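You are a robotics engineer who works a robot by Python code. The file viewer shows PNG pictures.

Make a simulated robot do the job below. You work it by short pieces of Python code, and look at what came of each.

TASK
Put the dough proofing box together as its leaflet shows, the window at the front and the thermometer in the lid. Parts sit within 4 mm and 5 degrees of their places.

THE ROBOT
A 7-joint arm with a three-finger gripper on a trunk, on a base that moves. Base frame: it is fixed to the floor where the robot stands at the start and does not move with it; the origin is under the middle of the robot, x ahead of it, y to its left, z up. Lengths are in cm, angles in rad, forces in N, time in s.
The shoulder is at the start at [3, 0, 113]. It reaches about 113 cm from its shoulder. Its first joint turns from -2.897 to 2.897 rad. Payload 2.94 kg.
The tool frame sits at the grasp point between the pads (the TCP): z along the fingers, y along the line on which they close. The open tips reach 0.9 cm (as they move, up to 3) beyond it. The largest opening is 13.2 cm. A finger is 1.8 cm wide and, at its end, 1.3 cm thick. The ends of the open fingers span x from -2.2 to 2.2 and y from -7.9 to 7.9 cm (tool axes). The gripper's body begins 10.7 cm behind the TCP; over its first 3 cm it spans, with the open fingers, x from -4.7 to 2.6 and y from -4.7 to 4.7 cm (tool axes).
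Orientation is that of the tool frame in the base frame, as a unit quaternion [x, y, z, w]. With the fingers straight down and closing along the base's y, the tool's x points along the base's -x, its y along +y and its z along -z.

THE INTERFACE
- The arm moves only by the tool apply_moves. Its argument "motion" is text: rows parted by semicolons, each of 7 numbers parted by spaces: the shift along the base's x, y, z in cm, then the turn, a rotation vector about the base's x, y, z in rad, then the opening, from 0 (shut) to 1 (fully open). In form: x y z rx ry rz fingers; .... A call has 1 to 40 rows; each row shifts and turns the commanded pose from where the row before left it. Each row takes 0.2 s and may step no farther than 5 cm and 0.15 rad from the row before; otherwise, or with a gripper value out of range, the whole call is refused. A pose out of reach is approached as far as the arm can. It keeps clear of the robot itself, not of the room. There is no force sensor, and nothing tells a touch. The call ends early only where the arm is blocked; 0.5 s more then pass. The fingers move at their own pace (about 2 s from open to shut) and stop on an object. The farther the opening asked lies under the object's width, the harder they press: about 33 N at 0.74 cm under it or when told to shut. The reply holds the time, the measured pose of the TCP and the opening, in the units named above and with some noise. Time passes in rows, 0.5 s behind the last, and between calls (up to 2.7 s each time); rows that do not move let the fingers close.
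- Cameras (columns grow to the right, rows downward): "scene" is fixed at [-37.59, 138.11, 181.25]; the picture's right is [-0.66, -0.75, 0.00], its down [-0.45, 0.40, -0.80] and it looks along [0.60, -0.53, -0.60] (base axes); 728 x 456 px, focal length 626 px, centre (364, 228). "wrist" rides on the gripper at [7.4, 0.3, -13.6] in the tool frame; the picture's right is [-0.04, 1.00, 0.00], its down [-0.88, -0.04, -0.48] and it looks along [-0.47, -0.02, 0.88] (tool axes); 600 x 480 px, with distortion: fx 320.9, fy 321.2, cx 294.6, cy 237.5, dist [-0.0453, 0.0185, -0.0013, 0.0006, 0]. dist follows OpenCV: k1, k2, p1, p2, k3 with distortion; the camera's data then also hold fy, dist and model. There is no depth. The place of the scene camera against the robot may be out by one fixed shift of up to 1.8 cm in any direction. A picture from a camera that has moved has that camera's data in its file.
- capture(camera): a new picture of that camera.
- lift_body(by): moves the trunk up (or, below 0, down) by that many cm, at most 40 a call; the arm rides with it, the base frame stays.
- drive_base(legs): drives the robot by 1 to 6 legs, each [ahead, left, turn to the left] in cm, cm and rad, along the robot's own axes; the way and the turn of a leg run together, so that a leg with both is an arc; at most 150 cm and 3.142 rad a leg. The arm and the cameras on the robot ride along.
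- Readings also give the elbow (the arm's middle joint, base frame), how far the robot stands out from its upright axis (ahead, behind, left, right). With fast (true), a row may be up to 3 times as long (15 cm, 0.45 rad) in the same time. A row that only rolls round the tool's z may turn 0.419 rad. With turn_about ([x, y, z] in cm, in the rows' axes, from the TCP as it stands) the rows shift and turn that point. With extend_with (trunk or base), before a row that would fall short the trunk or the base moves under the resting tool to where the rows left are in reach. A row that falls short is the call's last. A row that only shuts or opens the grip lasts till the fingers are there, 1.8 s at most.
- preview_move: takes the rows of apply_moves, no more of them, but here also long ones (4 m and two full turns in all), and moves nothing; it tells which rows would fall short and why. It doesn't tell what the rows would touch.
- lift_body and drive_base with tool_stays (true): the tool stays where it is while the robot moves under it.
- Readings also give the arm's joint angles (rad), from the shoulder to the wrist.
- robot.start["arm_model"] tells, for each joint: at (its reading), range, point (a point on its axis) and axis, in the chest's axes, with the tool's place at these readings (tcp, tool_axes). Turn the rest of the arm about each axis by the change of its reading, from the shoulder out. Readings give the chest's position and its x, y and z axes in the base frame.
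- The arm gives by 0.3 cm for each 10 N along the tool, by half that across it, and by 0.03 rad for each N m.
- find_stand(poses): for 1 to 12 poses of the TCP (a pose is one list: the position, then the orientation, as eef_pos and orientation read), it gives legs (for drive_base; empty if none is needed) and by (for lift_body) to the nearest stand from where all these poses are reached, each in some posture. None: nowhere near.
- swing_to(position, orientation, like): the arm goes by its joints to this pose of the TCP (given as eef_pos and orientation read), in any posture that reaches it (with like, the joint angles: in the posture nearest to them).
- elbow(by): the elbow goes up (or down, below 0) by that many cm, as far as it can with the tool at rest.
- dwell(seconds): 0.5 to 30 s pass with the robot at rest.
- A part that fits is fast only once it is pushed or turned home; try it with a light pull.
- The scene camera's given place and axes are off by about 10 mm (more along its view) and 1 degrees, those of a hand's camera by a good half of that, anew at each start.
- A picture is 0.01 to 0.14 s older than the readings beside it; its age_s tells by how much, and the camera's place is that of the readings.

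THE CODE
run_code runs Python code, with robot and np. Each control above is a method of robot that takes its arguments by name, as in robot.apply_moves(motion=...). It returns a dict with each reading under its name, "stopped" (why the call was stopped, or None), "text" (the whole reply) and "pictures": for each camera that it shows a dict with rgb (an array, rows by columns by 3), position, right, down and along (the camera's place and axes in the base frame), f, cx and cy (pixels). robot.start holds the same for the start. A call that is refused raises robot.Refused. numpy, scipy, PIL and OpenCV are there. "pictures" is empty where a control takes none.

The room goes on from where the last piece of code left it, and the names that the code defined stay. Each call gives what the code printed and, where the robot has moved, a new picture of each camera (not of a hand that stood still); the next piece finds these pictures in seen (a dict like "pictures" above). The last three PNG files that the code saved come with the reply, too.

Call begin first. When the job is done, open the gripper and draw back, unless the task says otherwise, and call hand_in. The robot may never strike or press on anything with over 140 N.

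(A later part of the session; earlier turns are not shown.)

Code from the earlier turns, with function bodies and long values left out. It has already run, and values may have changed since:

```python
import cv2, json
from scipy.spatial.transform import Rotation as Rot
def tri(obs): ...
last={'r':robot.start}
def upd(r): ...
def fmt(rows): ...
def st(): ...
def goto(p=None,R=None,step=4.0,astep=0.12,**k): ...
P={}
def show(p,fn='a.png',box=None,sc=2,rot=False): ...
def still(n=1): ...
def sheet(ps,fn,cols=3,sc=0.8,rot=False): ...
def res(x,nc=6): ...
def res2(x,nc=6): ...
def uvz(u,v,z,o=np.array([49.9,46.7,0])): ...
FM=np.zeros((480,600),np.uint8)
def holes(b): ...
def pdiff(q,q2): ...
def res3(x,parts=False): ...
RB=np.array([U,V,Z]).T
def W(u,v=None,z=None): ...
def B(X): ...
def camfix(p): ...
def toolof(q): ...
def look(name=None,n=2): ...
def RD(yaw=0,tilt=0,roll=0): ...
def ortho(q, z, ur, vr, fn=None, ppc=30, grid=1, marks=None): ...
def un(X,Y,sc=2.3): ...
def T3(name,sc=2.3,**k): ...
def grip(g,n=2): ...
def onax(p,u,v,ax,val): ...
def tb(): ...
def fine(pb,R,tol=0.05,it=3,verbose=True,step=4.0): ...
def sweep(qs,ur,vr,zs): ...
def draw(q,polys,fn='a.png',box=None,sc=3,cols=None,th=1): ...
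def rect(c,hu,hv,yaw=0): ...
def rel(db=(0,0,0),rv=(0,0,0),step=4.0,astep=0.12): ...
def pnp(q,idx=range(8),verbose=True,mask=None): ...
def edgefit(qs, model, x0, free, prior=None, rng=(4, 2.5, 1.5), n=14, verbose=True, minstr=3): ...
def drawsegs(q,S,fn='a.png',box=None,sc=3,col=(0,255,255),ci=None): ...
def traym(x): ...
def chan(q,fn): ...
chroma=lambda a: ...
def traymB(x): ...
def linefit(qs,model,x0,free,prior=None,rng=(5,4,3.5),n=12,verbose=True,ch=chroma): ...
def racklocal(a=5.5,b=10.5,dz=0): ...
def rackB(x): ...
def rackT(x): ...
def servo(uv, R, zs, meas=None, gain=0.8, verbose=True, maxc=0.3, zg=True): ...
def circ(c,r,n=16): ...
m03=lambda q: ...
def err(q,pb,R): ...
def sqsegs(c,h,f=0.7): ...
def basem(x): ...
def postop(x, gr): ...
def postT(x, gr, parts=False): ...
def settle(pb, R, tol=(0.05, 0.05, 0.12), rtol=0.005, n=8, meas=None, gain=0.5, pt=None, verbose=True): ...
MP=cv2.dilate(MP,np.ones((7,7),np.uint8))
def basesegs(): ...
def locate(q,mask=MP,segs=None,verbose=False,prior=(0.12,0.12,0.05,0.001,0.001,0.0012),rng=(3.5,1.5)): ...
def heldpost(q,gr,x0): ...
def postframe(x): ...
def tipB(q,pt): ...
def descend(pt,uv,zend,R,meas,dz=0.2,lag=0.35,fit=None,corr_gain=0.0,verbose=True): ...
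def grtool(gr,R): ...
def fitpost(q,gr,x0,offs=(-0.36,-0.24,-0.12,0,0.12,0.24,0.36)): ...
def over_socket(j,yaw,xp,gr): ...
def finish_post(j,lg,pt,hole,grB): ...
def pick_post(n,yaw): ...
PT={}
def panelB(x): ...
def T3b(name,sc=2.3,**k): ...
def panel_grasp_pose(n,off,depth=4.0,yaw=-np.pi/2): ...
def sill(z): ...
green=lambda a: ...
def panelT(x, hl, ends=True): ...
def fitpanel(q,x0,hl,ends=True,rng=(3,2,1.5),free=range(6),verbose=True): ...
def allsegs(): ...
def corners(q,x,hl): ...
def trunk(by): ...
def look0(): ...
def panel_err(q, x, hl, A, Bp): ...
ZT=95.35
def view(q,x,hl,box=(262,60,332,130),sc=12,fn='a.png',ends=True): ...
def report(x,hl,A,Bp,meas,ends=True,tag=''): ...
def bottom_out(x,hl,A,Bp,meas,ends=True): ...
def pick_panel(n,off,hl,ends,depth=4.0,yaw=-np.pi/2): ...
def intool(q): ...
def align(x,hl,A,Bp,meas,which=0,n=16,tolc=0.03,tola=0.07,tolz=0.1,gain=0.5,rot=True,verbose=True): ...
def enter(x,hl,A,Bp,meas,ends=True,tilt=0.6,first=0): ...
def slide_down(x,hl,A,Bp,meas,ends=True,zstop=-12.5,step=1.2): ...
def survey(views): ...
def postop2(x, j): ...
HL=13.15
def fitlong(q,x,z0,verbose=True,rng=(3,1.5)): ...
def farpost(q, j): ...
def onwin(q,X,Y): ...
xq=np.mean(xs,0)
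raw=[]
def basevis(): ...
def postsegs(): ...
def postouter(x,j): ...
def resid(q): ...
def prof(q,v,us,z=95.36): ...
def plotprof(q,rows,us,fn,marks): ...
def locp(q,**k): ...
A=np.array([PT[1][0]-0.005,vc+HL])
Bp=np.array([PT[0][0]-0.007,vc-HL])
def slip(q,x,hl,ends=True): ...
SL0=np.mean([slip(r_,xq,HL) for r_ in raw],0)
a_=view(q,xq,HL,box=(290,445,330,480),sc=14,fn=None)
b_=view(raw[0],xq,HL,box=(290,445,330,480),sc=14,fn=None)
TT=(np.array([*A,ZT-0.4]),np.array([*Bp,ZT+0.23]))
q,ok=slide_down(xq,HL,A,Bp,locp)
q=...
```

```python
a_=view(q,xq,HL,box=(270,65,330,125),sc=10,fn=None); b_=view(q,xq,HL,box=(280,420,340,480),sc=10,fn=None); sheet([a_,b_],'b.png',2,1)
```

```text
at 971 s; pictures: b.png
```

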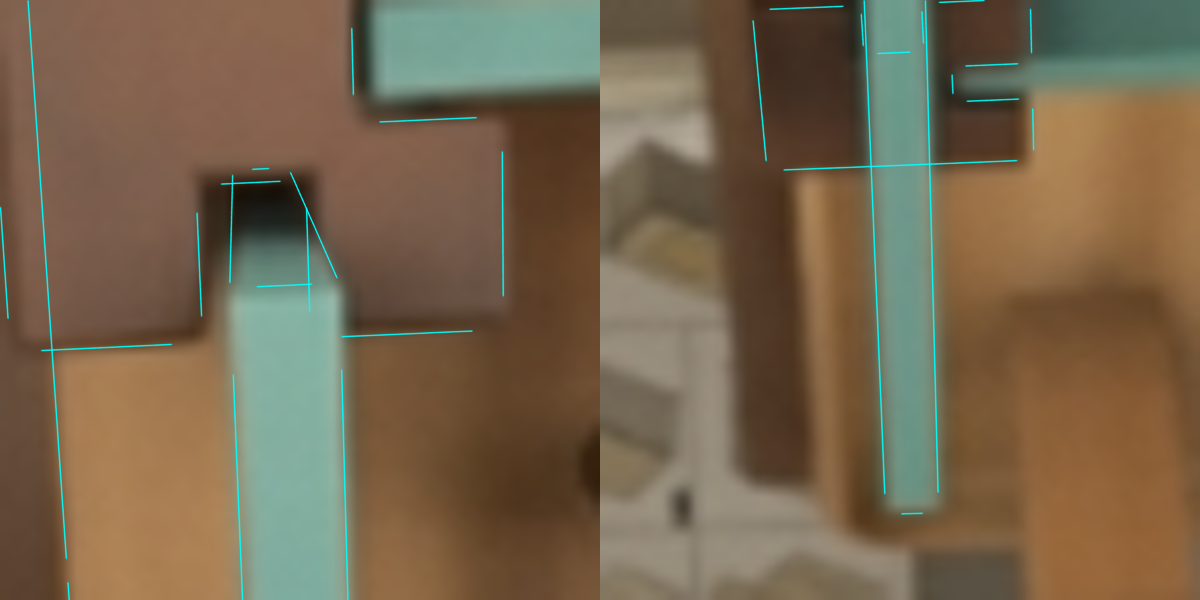

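```python
def slip(q,x,hl,ends=True):
    m=lambda y:panelT(y,hl,ends)[:17]
    y=edgefit([chan(intool(q),green)],m,x,[1,4,5],prior=[0.3,0.02,0.02],rng=(4,2),n=5,verbose=False,minstr=4)
    return (y-x)[[0,1,4,5]]
print(slip(q,xq,HL))
q,ok=slide_down(xq,HL,A,Bp,locp)
if ok:
    q=bottom_out(xq,HL,A,Bp,locp)
    grip(2.2/13.2,3); q=look('wn'); show(q,'a.png',box=(200,0,420,480),sc=3); rel((0,0,8),step=1.5)
```

```text
[0.    0.006 0.    0.   ]
cmd -9.66 near [ 0.021  0.038 -9.627] far [ 0.02  -0.067 -9.727] lean -0.0032 slip [ 0.     0.007 -0.002  0.   ]
cmd -10.16 near [ 0.061  0.089 -9.987] far [  0.061  -0.028 -10.112] lean -0.0030 slip [ 0.     0.008 -0.002  0.   ]
cmd -11.36 near [  0.048   0.099 -11.211] far [  0.047  -0.024 -11.389] lean -0.0038 slip [0.    0.009 0.    0.   ]
cmd -12.50 near [  0.048   0.113 -12.438] far [  0.047  -0.004 -12.562] lean -0.0041 slip [ 0.     0.006 -0.002  0.   ]
start near [  0.048   0.114 -12.434] far [  0.047  -0.003 -12.56 ] lean -0.0041 slip x,y,pitch,yaw [ 0.     0.006 -0.002  0.   ]
cmd -12.70 near [  0.062   0.147 -12.818] far [  0.062   0.072 -12.915] lean -0.0040 slip x,y,pitch,yaw [ 0.     0.01  -0.003 -0.   ]
cmd -12.90 near [  0.147   0.071 -12.873] far [  0.147  -0.053 -12.792] lean -0.0024 slip x,y,pitch,yaw [ 0.     0.002 -0.004  0.   ]
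cmd -13.10 near [  0.157   0.131 -12.984] far [  0.157   0.068 -12.938] lean -0.0049 slip x,y,pitch,yaw [ 0.     0.004 -0.005  0.   ]
cmd -13.30 near [  0.151   0.161 -12.991] far [  0.151   0.106 -12.948] lean -0.0056 slip x,y,pitch,yaw [ 0.     0.005 -0.006  0.   ]
at 983 s; pictures: scene, wrist, a.png
```

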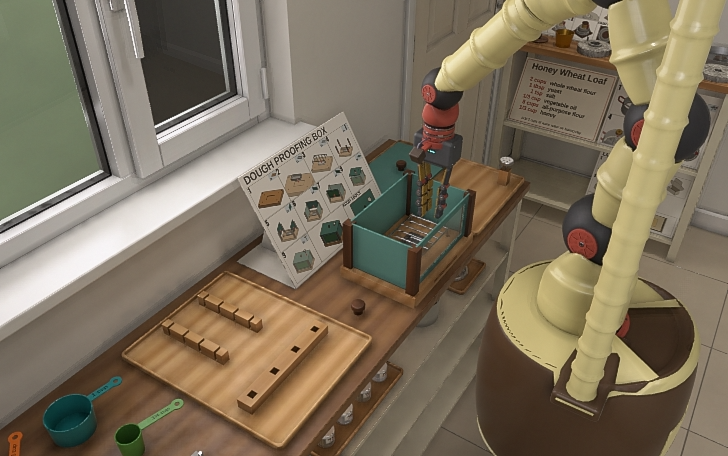

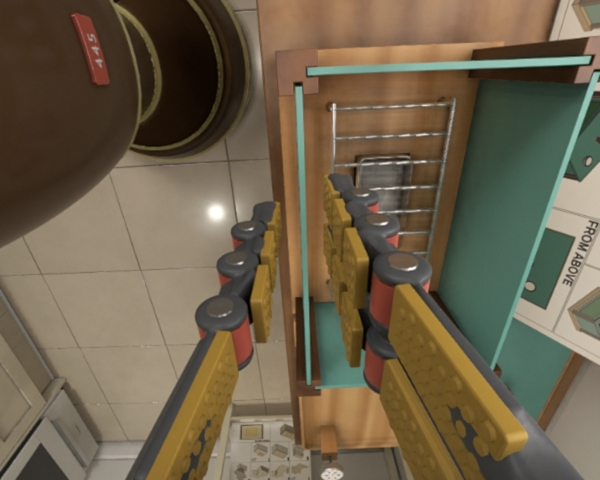

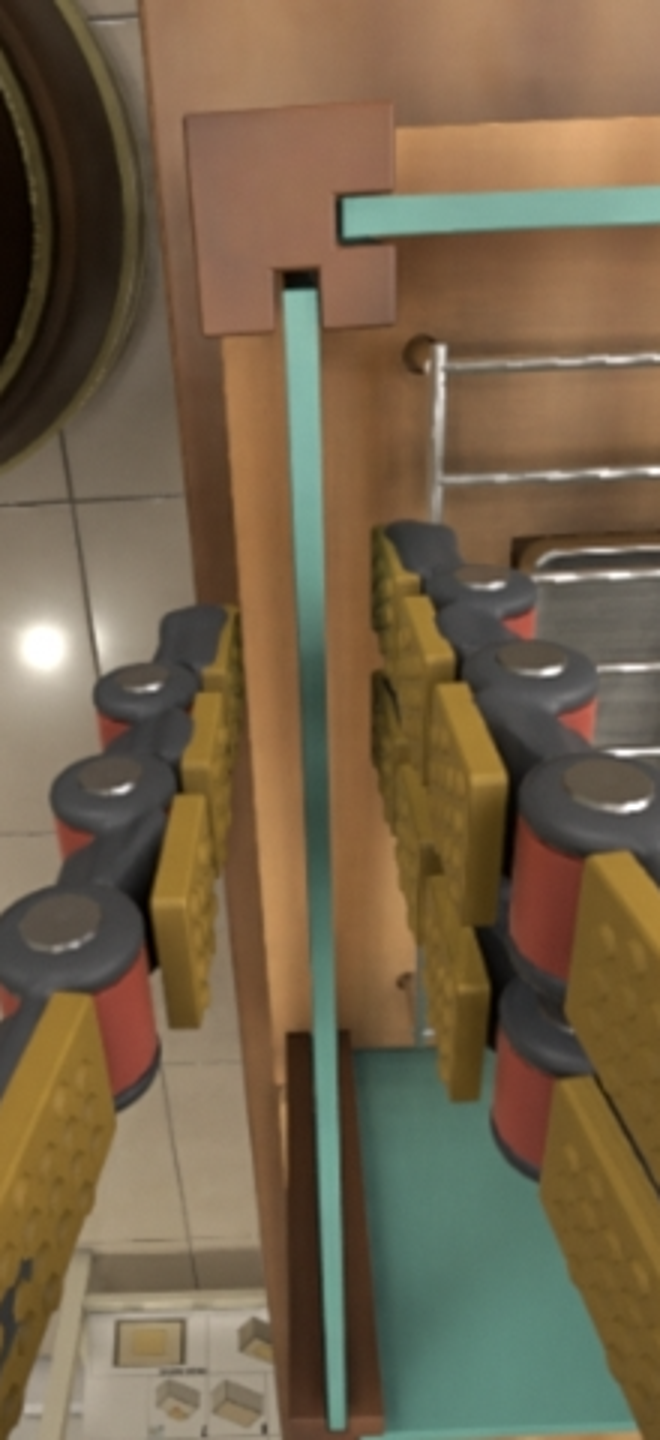

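```python
rel((0,0,5)); grip(1.0)
QV=[]
for pb,R in [((0,3,109),RD(-np.pi/2,-0.3)),((-3,0,109),RD(0,-0.4)),((-12,0,108),RD(0,-0.05)),((0,-3,109),RD(np.pi/2,-0.3))]:
    goto(W(pb),R); QV.append(dict(locate(look(),mask=FM,segs=basevis()+postsegs()),mask=FM)); print(QV[-1]['dx'])
for j in range(4): edgefit(QV,lambda x:postouter(x,j),PT[j][:4],[0,1,2,3],rng=(2,1.2),n=6)
def ptop(x,hl,alongv):
    R=Rot.from_euler('z',x[3]+(0 if alongv else np.pi/2))*Rot.from_euler('x',x[4]); f_=lambda a:W(x[:3]+R.apply(a))
    return [(f_([s_*0.205,t0*(hl-1),0]),f_([s_*0.205,(t0+0.5)*(hl-1),0]),0) for s_ in(-1,1) for t0 in(-1,-.5,0,.5)]
for nm,c,hl,av in(('front',(-8.8,0),13.15,1),('back',(8.8,0),13.15,1),('left',(0,13.8),8.17,0),('right',(0,-13.8),8.17,0)):
    print(nm,end=' '); edgefit(QV,lambda x:ptop(x,hl,av),[*c,95.27,0,0],[0 if av else 1,2,3,4],rng=(2,1.2),n=6)
linefit([QV[1],QV[0],QV[3]],rackB,[0,0,84.85,0,0,0,5.5,10.5,0],range(6))
show(QV[1],'a.png',sc=2.4,rot=True); show(QV[2],'b.png',sc=2.4,rot=True)
```

```text
[ 0.01   0.033  0.069 -0.002  0.    -0.   ]
[ 0.048 -0.028 -0.01  -0.     0.001 -0.   ]
[ 0.147 -0.117  0.076  0.     0.005 -0.001]
[ 0.012  0.034  0.006  0.     0.    -0.   ]
fit [ -8.813 -13.761  95.385  -0.003] n 163 med res 0.13
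fit [-8.783 13.81  95.379  0.015] n 136 med res 0.16
fit [ 8.841 13.814 95.334  0.007] n 177 med res 0.18
fit [  8.778 -13.727  95.398  -0.007] n 178 med res 0.17
front fit [-8.778  0.    95.271 -0.003  0.001] n 189 med res 0.1
back fit [ 8.862  0.    95.31  -0.002 -0.002] n 183 med res 0.11
left fit [ 0.    13.832 95.305 -0.001  0.005] n 123 med res 0.1
right fit [  0.    -13.695  95.345   0.002  -0.003] n 134 med res 0.15
fit [ 0.082  0.076 84.822 -0.002  0.001 -0.002  5.5   10.5    0.   ] n 807 med res 0.07
at 1000 s; pictures: scene, wrist, a.png, b.png
```

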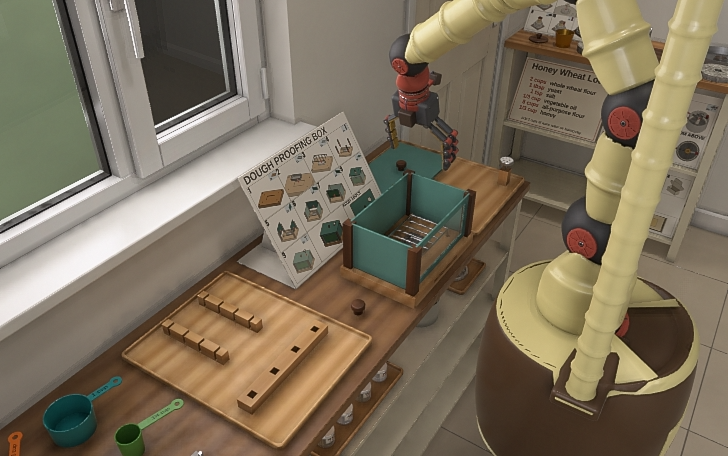

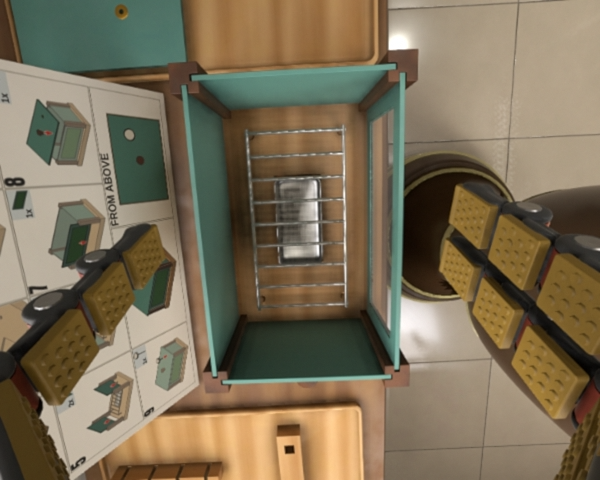

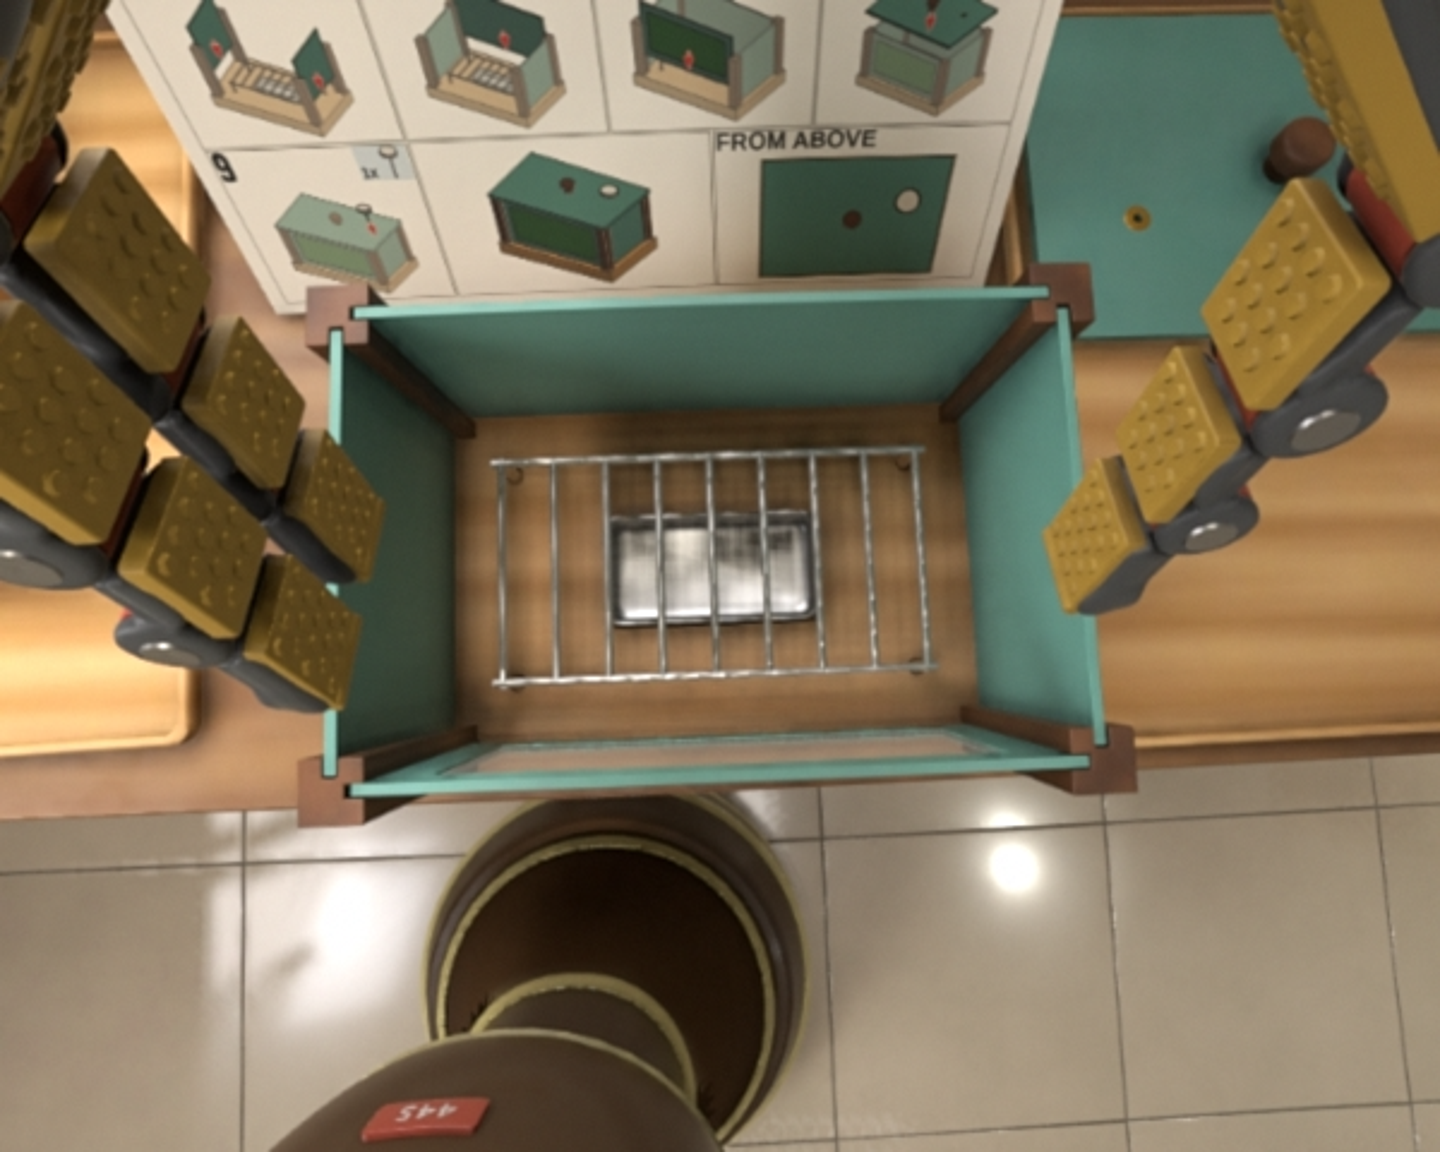

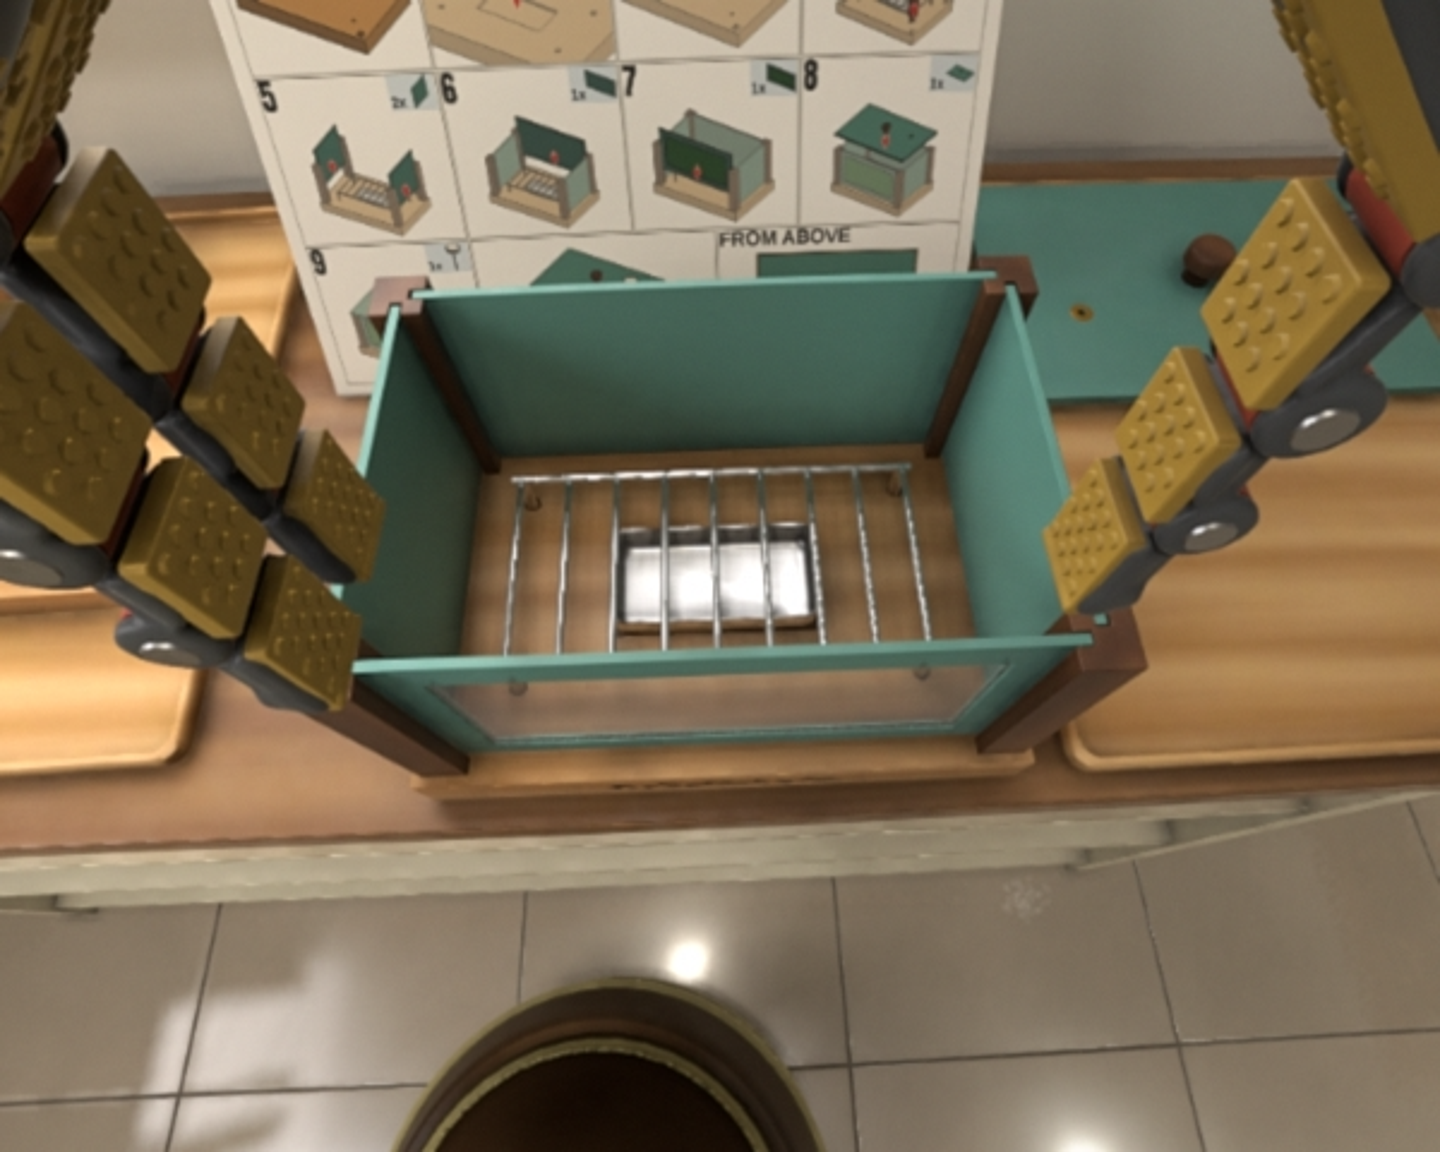

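```python
goto(W(-6,0,113),RD(0,-0.2))
r=upd(robot.drive_base(legs=[[0,-25,0]])); print(r['robot x, y, heading'],B([*r['robot x, y, heading'][:2],0]),r['trunk travel left (down, up)'])
for pb,R in [((-3,0,109),RD(0,-0.4)),((0,3,109),RD(-np.pi/2,-0.3)),((0,-3,109),RD(np.pi/2,-0.3))]:
    if pb[1]==-3: goto(W(-2,0,110),RD(0,-0.2))
    goto(W(pb),R); k=locate(look(),mask=FM,segs=basevis()+postsegs(),rng=(5,3,1.2)); print(k['dx'])
goto(W(0,-30,108),RD(np.pi/2,-0.2)); goto(W(23.3,-37,103),RD(np.pi/2,-0.3)); l1=look('l1'); st()
goto(W(18,-40,97),RD(np.pi/2,0)); l2=look('l2')
goto(W(5,-36,98),RD(0.3,0.1)); goto(W(6,-35,90),RD(0,0.5)); l3=look('l3'); st()
show(l1,'a.png',sc=2.3); show(l3,'b.png',sc=2.3,rot=True)
```

```text
[5.41, 25.66, 0.281] [-48.37   -8.937   0.   ] [-23.4, 30.6]
[ 0.133  0.009  0.062 -0.     0.004 -0.001]
[-0.109 -0.021 -0.006 -0.     0.    -0.001]
[ 0.024  0.04   0.032 -0.    -0.001  0.001]
t 1027.5 pos [81.96, 16.91, 102.95] q [0.781, -0.607, 0.116, 0.09] open 13.19 J [0.312, 0.599, 0.332, 1.148, -0.337, 1.0, -1.676]
t 1033.9 pos [64.54, 14.33, 89.97] q [-0.127, 0.96, 0.032, 0.245] open 13.19 J [0.623, -0.03, 1.089, 1.525, 1.143, 0.304, -1.67]
at 1034 s; pictures: scene, wrist, a.png, b.png
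```

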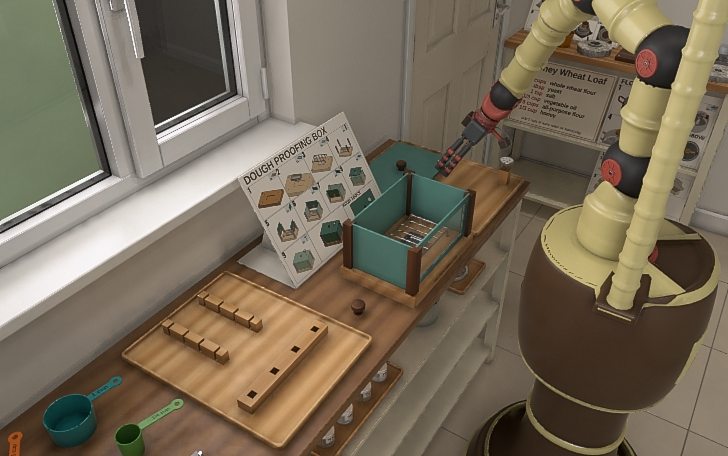

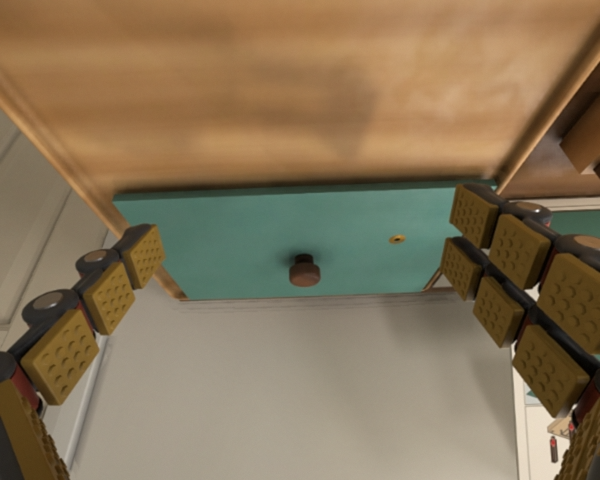

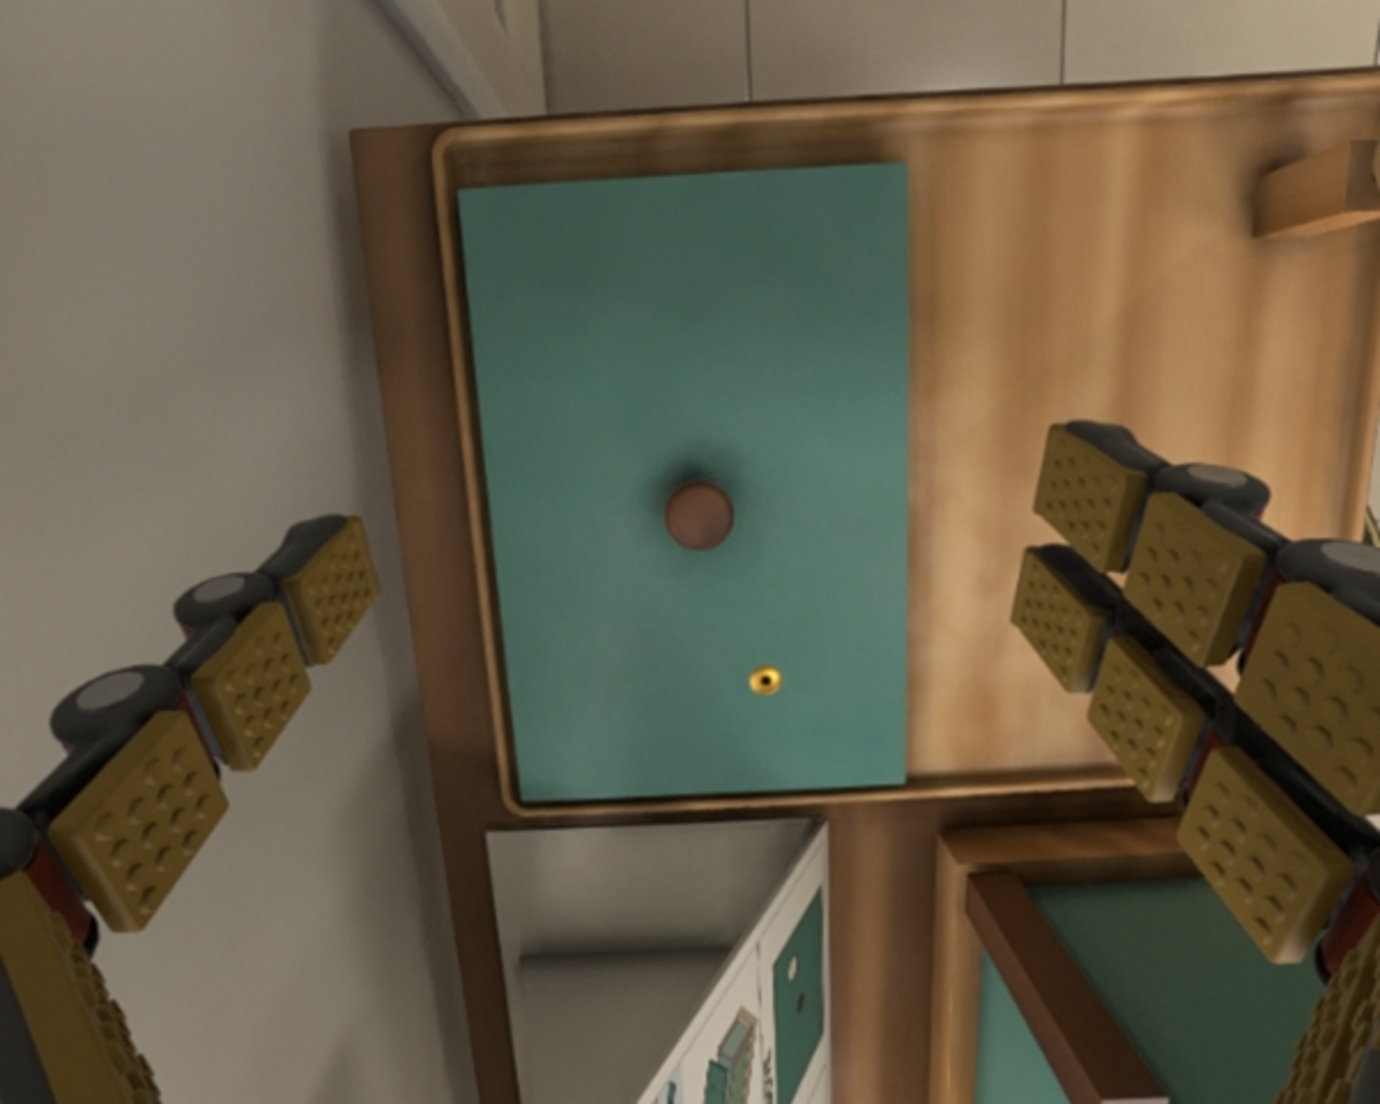

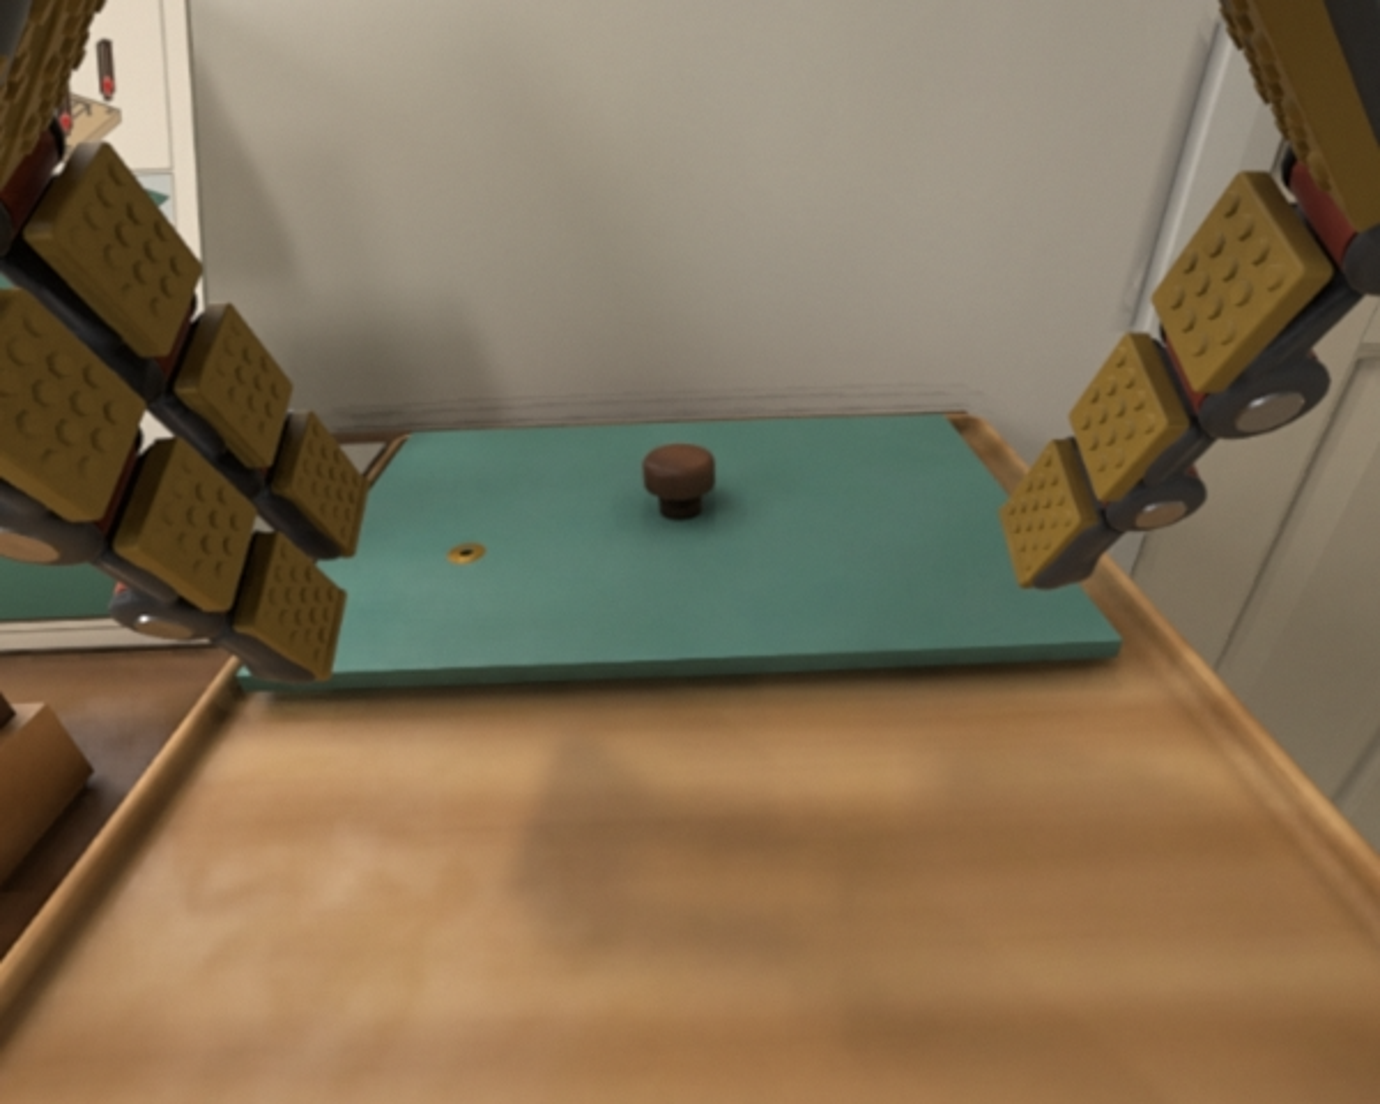

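```python
def lidm(x,frame=W,under=None):
    R=Rot.from_rotvec(x[3:6]);a,b,t=x[6:9];f_=lambda p:frame(x[:3]+R.apply(p));S=[]
    for s_ in(-1,1):
        for k in range(6): S.append((f_([s_*a,-b+0.4+k*(2*b-0.8)/6,0]),f_([s_*a,-b+0.4+(k+1)*(2*b-0.8)/6,0]),0))
        for k in range(4): S.append((f_([-a+0.4+k*(2*a-0.8)/4,s_*b,0]),f_([-a+0.4+(k+1)*(2*a-0.8)/4,s_*b,0]),0))
    if under: S.append((f_([-a,-b+1,-t]),f_([-a,b-5,-t]),0,under))
    return S
qs=[dict(k,mask=FM) for k in(l1,l2,l3,P['r3'],P['r1'])]
xl=edgefit(qs,lambda x:lidm(x,under=[2]),[23.35,-34.8,80.8,0,0,0.002,10.3,15.3,0.75],[0,1,2,5,6,7,8],rng=(2.5,1.5,1.2),n=6)
def cyl(c,r,z0,z1): return [circ([c[0],c[1],z0],r,24),circ([c[0],c[1],z1],r,24)]
kn=cyl(xl[:2],1.5,82.1,83.3)+cyl(xl[:2],0.9,80.8,82.1)
a_=draw(l3,kn,None,box=(275,240,335,300),sc=12); b_=draw(l1,kn,None,box=(274,194,334,254),sc=12); sheet([a_,b_],'a.png',2,1)
print(B(tri([(l1,765.5/2.3-.3,680.5/2.3-.3),(l3,*un(465,553)),(P['r3'],*un(482,441))])[0])-xl[:3])
```

```text
fit [ 23.157 -34.739  81.076   0.      0.      0.001  10.204  15.203   0.747] n 491 med res 0.21
[-2.992  9.008  0.001]
at 1034 s; pictures: a.png
```

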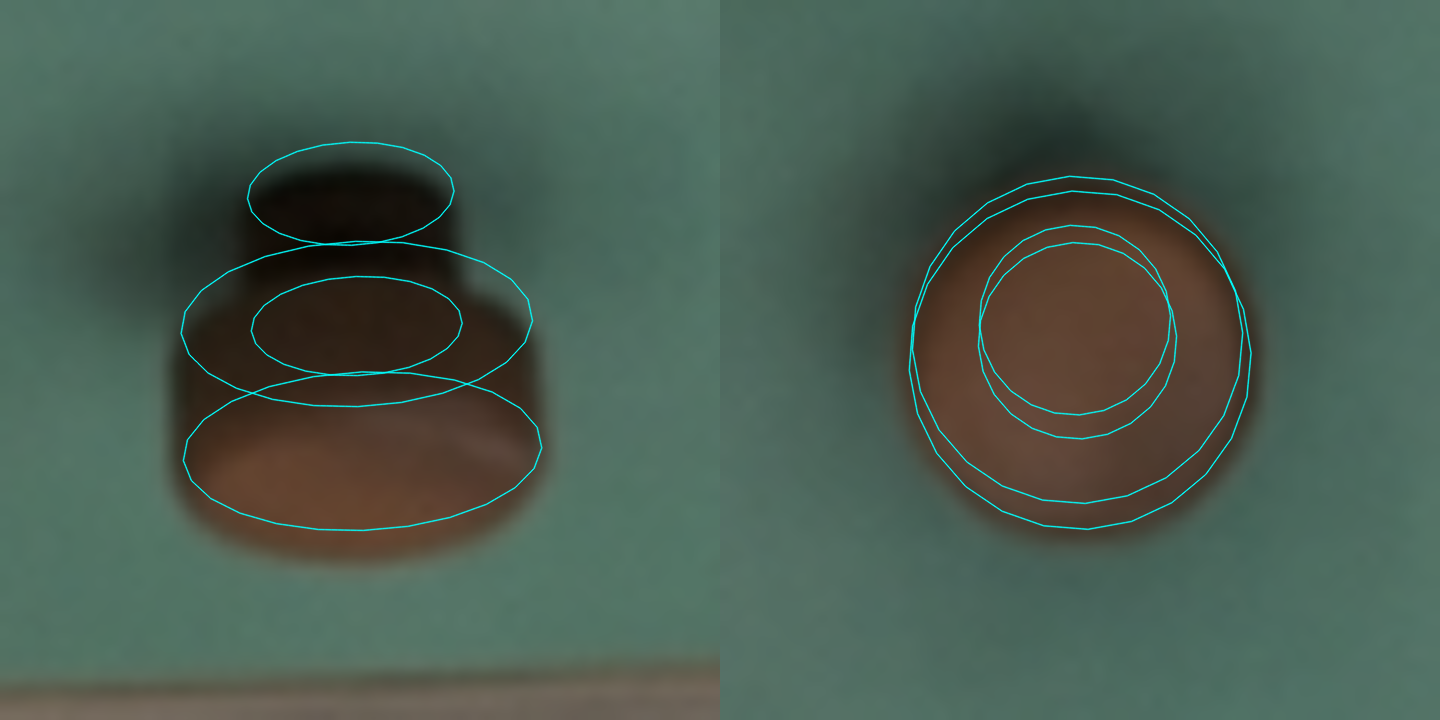

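```python
RL=RD(np.pi/2)
goto(W(6,-36,97),RD(0,0)); grip(5.0/13.2); goto(W(20,-36,94),RL); goto(W(23.16,-34.74,89),RL); q=settle((23.16,-34.74,88),RL,tol=(0.12,0.12,0.3),rtol=0.007,n=3)
rel((0,0,84.5-B(toolof(q)[0])[2]),step=0.8); q=settle((23.16,-34.74,84.5),RL,tol=(0.07,0.07,0.12),rtol=0.006); P['l4']=q
print(grip(3.5/13.2,2),grip(0,3)); q=look('l5')
ML=cv2.dilate(MP,np.ones((5,25),np.uint8))
tp,tR=toolof(q)
# lid frame in the tool: local axes = box axes at pick-up
Rl0=tR.inv()*Rot.from_matrix(RB)*Rot.from_euler('z',xl[5]); xt0=np.r_[tR.inv().apply(W(xl[:3])-tp),0,0,0,10.204,15.203,0.75]; print(xt0[:3])
def lidT(x):
    R=Rot.from_rotvec(x[3:6])*Rl0; return lidm(np.r_[x[:3],R.as_rotvec(),x[6:9]],frame=lambda p:p)
def fitlid(q,x,rng=(3,1.5),verbose=True):
    t=intool(q); t['mask']=np.pad(ML,((0,10),(0,0)),constant_values=1)
    return edgefit([t],lidT,x,range(6),prior=[0.15,0.15,0.08,0.02,0.02,0.05],rng=rng,n=6,verbose=verbose,minstr=5)
xt=fitlid(q,xt0,rng=(5,3,1.5))
rel((0,-0.2,2),step=0.4); q=look('l6'); xt=fitlid(q,xt,rng=(5,3,1.5)); print(B(toolof(q)[0]),last['r']['opening'])
drawsegs(intool(q),lidT(xt),sc=2.3);
```

```text
settle it 2 err [0.004 0.027 0.171] rot [-0.001 -0.004  0.001]
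settle it 1 err [0.044 0.045 0.067] rot [-0.    -0.003  0.002]
3.48 3.07
[-0.031  0.089  3.454]
fit [-0.031  0.068  3.454  0.003 -0.001 -0.002 10.204 15.203  0.75 ] n 44 med res 0.01
fit [-0.031  0.07   3.452  0.002 -0.002 -0.002 10.204 15.203  0.75 ] n 44 med res 0.03
[ 23.184 -34.938  86.479] 3.07
at 1054 s; pictures: scene, wrist, a.png
```

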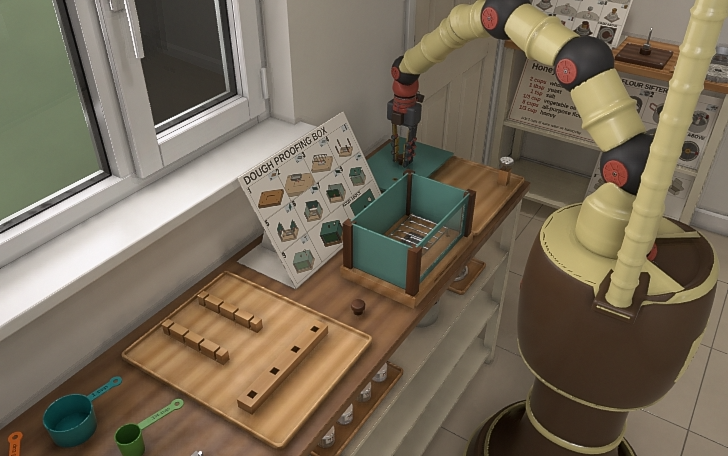

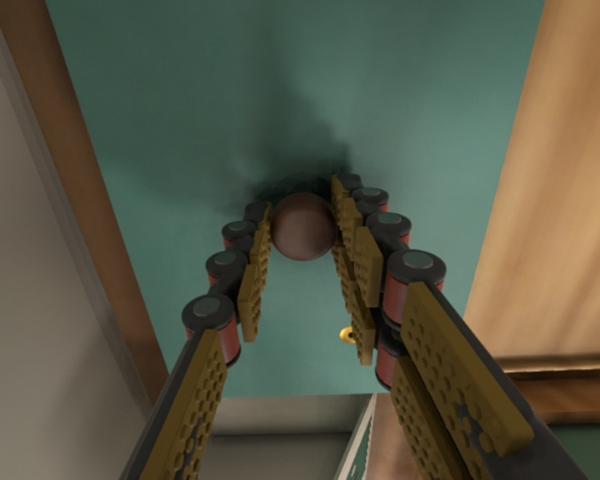

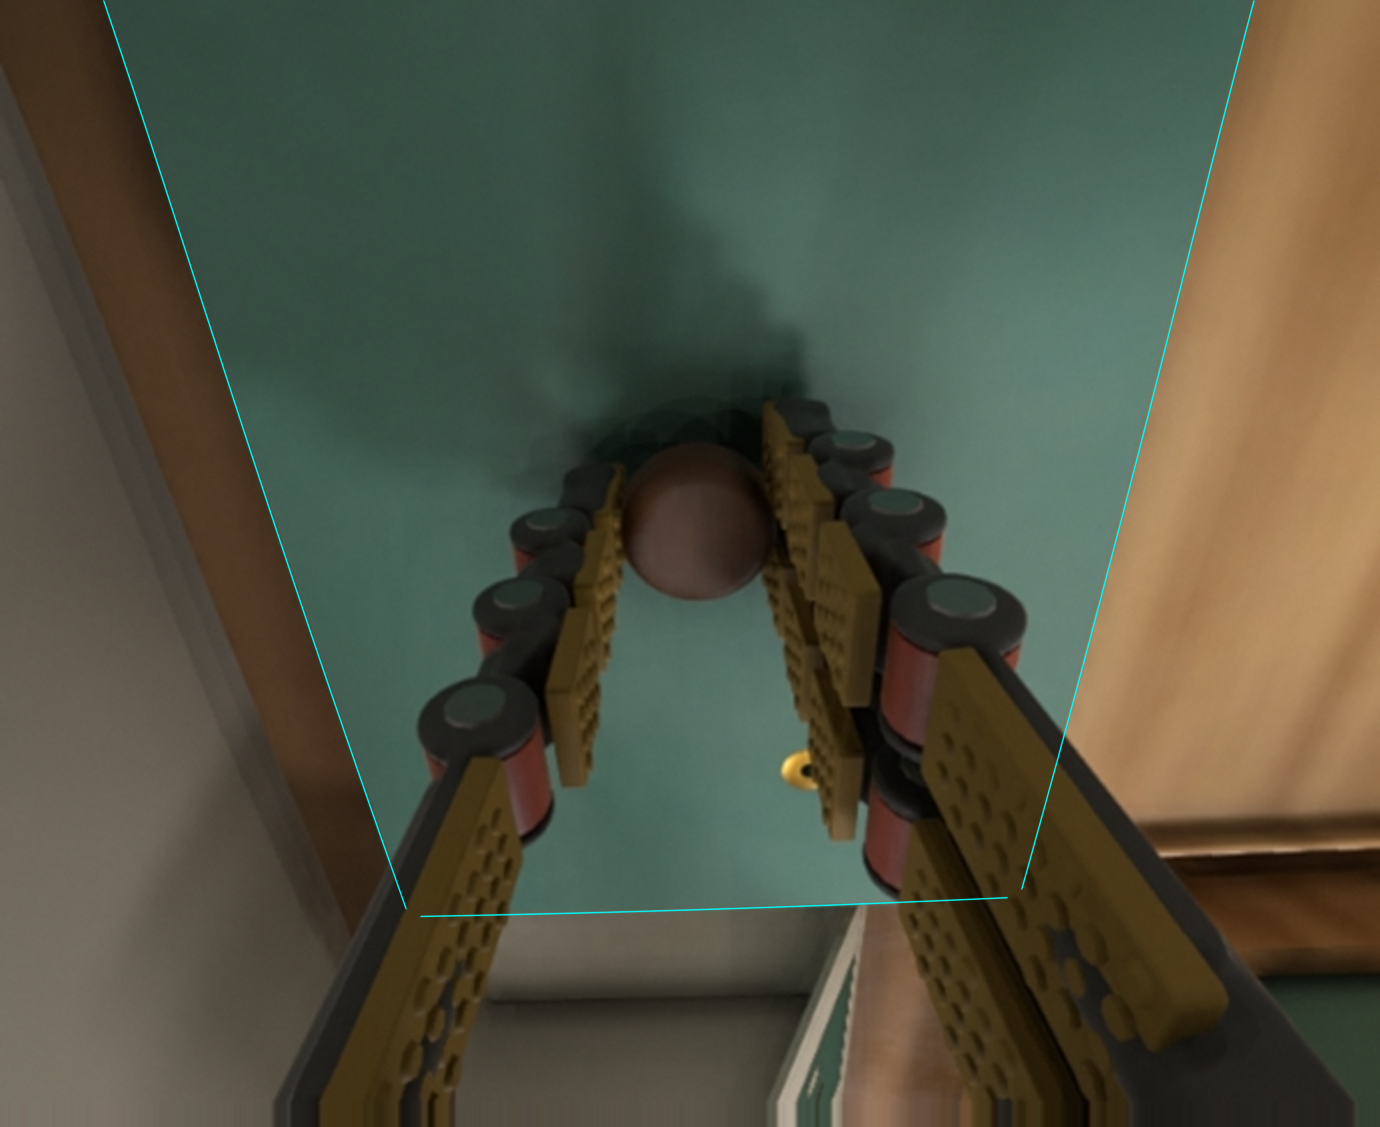

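```python
import inspect
st()
```

```text
t 1053.9 pos [81.18, 18.86, 86.54] q [0.793, -0.609, 0.003, 0.0] open 3.07 J [0.387, 0.808, 0.368, 1.105, -0.002, 0.846, -1.937]
at 1054 s; pictures: none, as the robot has not moved
```

```python
rel((0,-0.5,2),step=1.0)
rel((-1.5,-2.5,4),step=1.5)
rel((-3.5,-1,6),step=2)
q=look('l5'); print(B(toolof(q)[0])); xt2=fitlid(q,xt); print(xt)
st()
```

```text
[ 18.342 -38.992  98.581]
fit [-0.032  0.071  3.461  0.002 -0.003 -0.001 10.204 15.203  0.75 ] n 44 med res 0.09
[-0.031  0.07   3.452  0.002 -0.002 -0.002 10.204 15.203  0.75 ]
t 1059.3 pos [77.6, 13.71, 98.58] q [0.793, -0.609, 0.004, 0.0] open 3.07 J [0.466, 0.597, 0.346, 1.223, -0.002, 0.96, -2.016]
at 1059 s; pictures: scene, wrist
```

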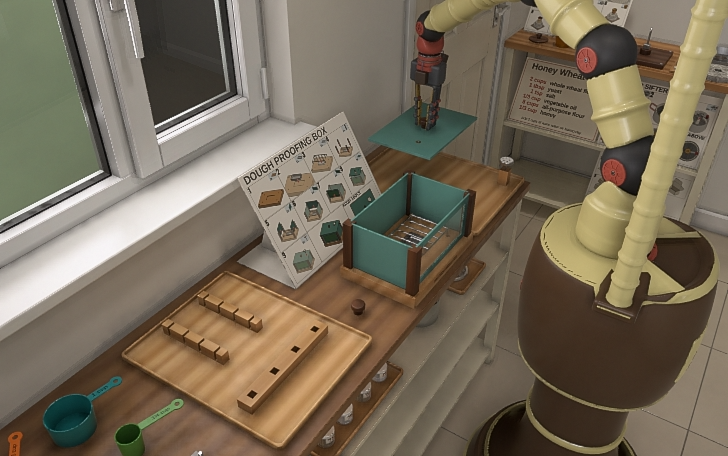

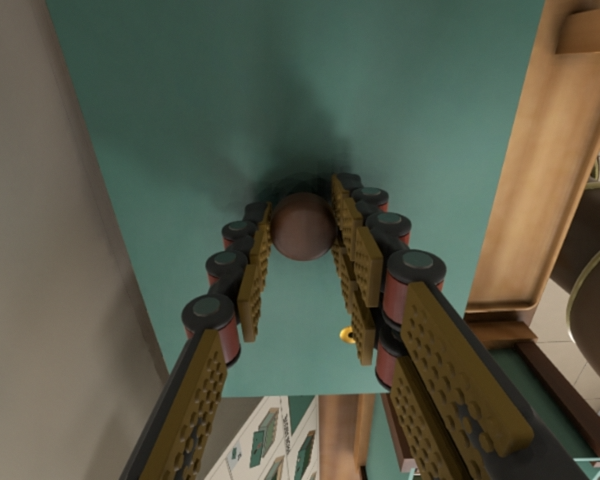

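```python
goto(W(14,-39,106),RD(np.pi/2),step=2.5)
goto(W(4,-38,106),RD(np.pi/2),step=2.5)
st()
rows=[[0,0,0,0,0,-np.pi/2,0],[0,0,0,0,0,-np.pi/2,0],list(W(0,0,106)-W(4,-38,106))+[0,0,0,0],[0,0,-6.5,0,0,0,0]]
print(robot.preview_move(motion=fmt(rows))['text'])
```

```text
t 1062.0 pos [63.43, 11.04, 106.11] q [0.79, -0.613, 0.0, 0.003] open 3.07 J [0.555, 0.218, 0.417, 1.58, -0.003, 0.927, -2.094]
every row is in reach
at 1062 s; pictures: scene, wrist
```

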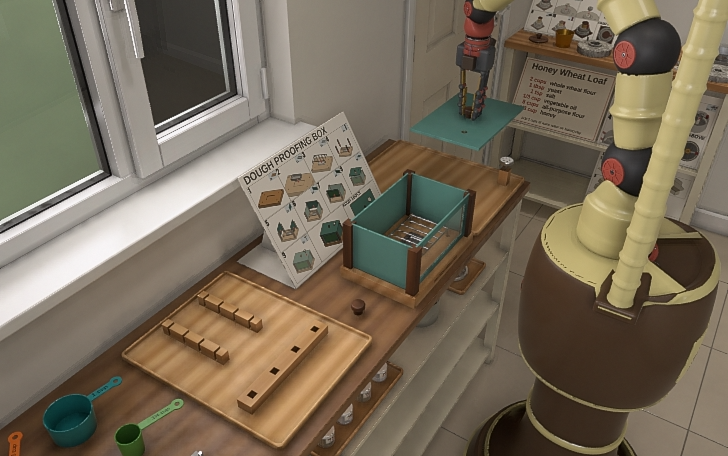

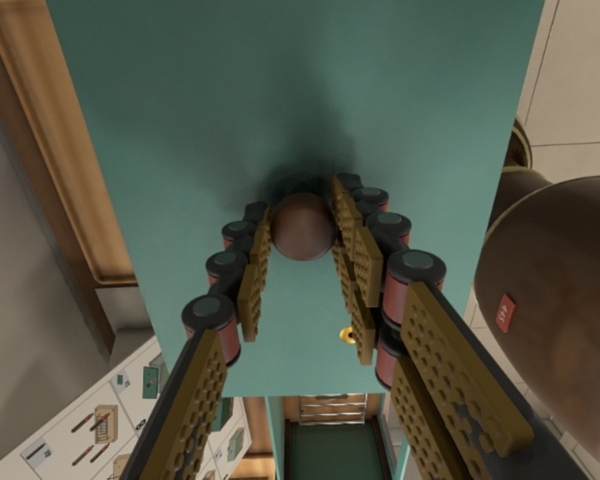

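```python
goto(W(4,-38,106),RD(0),astep=0.06)
q=look(); fitlid(q,xt); st()
goto(W(4,-38,106),RD(-np.pi/2),astep=0.06)
q=look('l6'); xt2=fitlid(q,xt); st()
```

```text
fit [-0.031  0.074  3.445  0.002 -0.    -0.001 10.204 15.203  0.75 ] n 43 med res 0.09
t 1068.3 pos [63.33, 10.87, 106.01] q [-0.129, 0.992, -0.001, -0.002] open 3.07 J [0.56, 0.215, 0.426, 1.578, -0.002, 0.922, -0.539]
fit [-0.032  0.07   3.462  0.002 -0.    -0.002 10.204 15.203  0.75 ] n 44 med res 0.09
t 1074.8 pos [63.69, 10.91, 105.96] q [0.609, 0.793, -0.001, -0.001] open 3.07 J [0.559, 0.218, 0.428, 1.566, -0.002, 0.929, 1.033]
at 1075 s; pictures: scene, wrist
```

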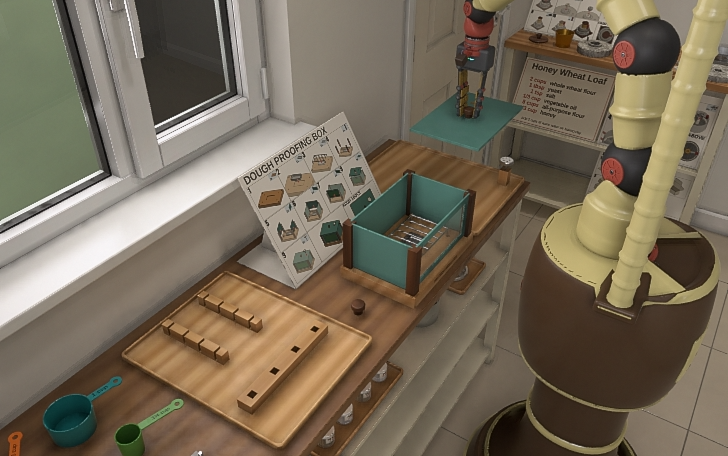

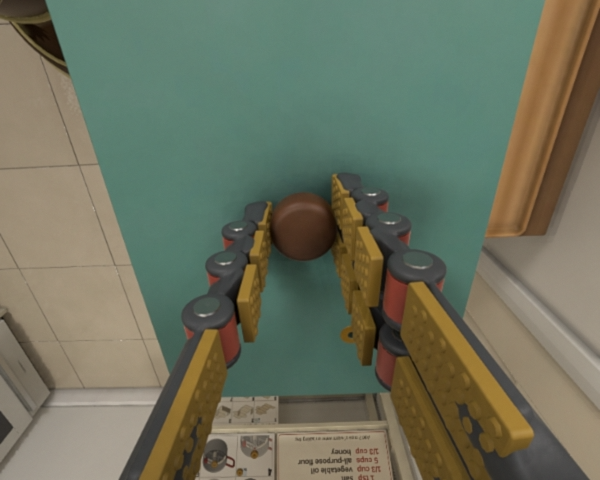

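```python
def lidB(q,x):
    p,Rm=toolof(q); c=B(p+Rm.apply(x[:3])); Rw=Rm*Rot.from_rotvec(x[3:6])*Rl0
    Rb=Rot.from_matrix(RB.T@Rw.as_matrix())
    return c,(Rb*Rot.from_rotvec([0,0,np.pi])).as_rotvec()
print(lidB(P['l6'],xt2))
goto(W(0,-30,106),RD(-np.pi/2),step=2)
goto(W(0,0,106),RD(-np.pi/2),step=2.5)
q=look('l7'); xt2=fitlid(q,xt); print(lidB(q,xt2)); st()
```

```text
(array([  4.273, -38.104, 102.572]), array([-0.005,  0.   ,  0.004]))
fit [-0.032  0.074  3.457  0.002 -0.003 -0.002 10.204 15.203  0.75 ] n 42 med res 0.12
(array([  0.119,  -0.172, 102.732]), array([-0.014, -0.003,  0.003]))
t 1080.8 pos [49.96, 46.49, 106.22] q [0.609, 0.793, -0.002, 0.002] open 3.07 J [-0.166, -0.049, 0.501, 1.859, -0.007, 0.827, 1.763]
at 1081 s; pictures: scene, wrist
```

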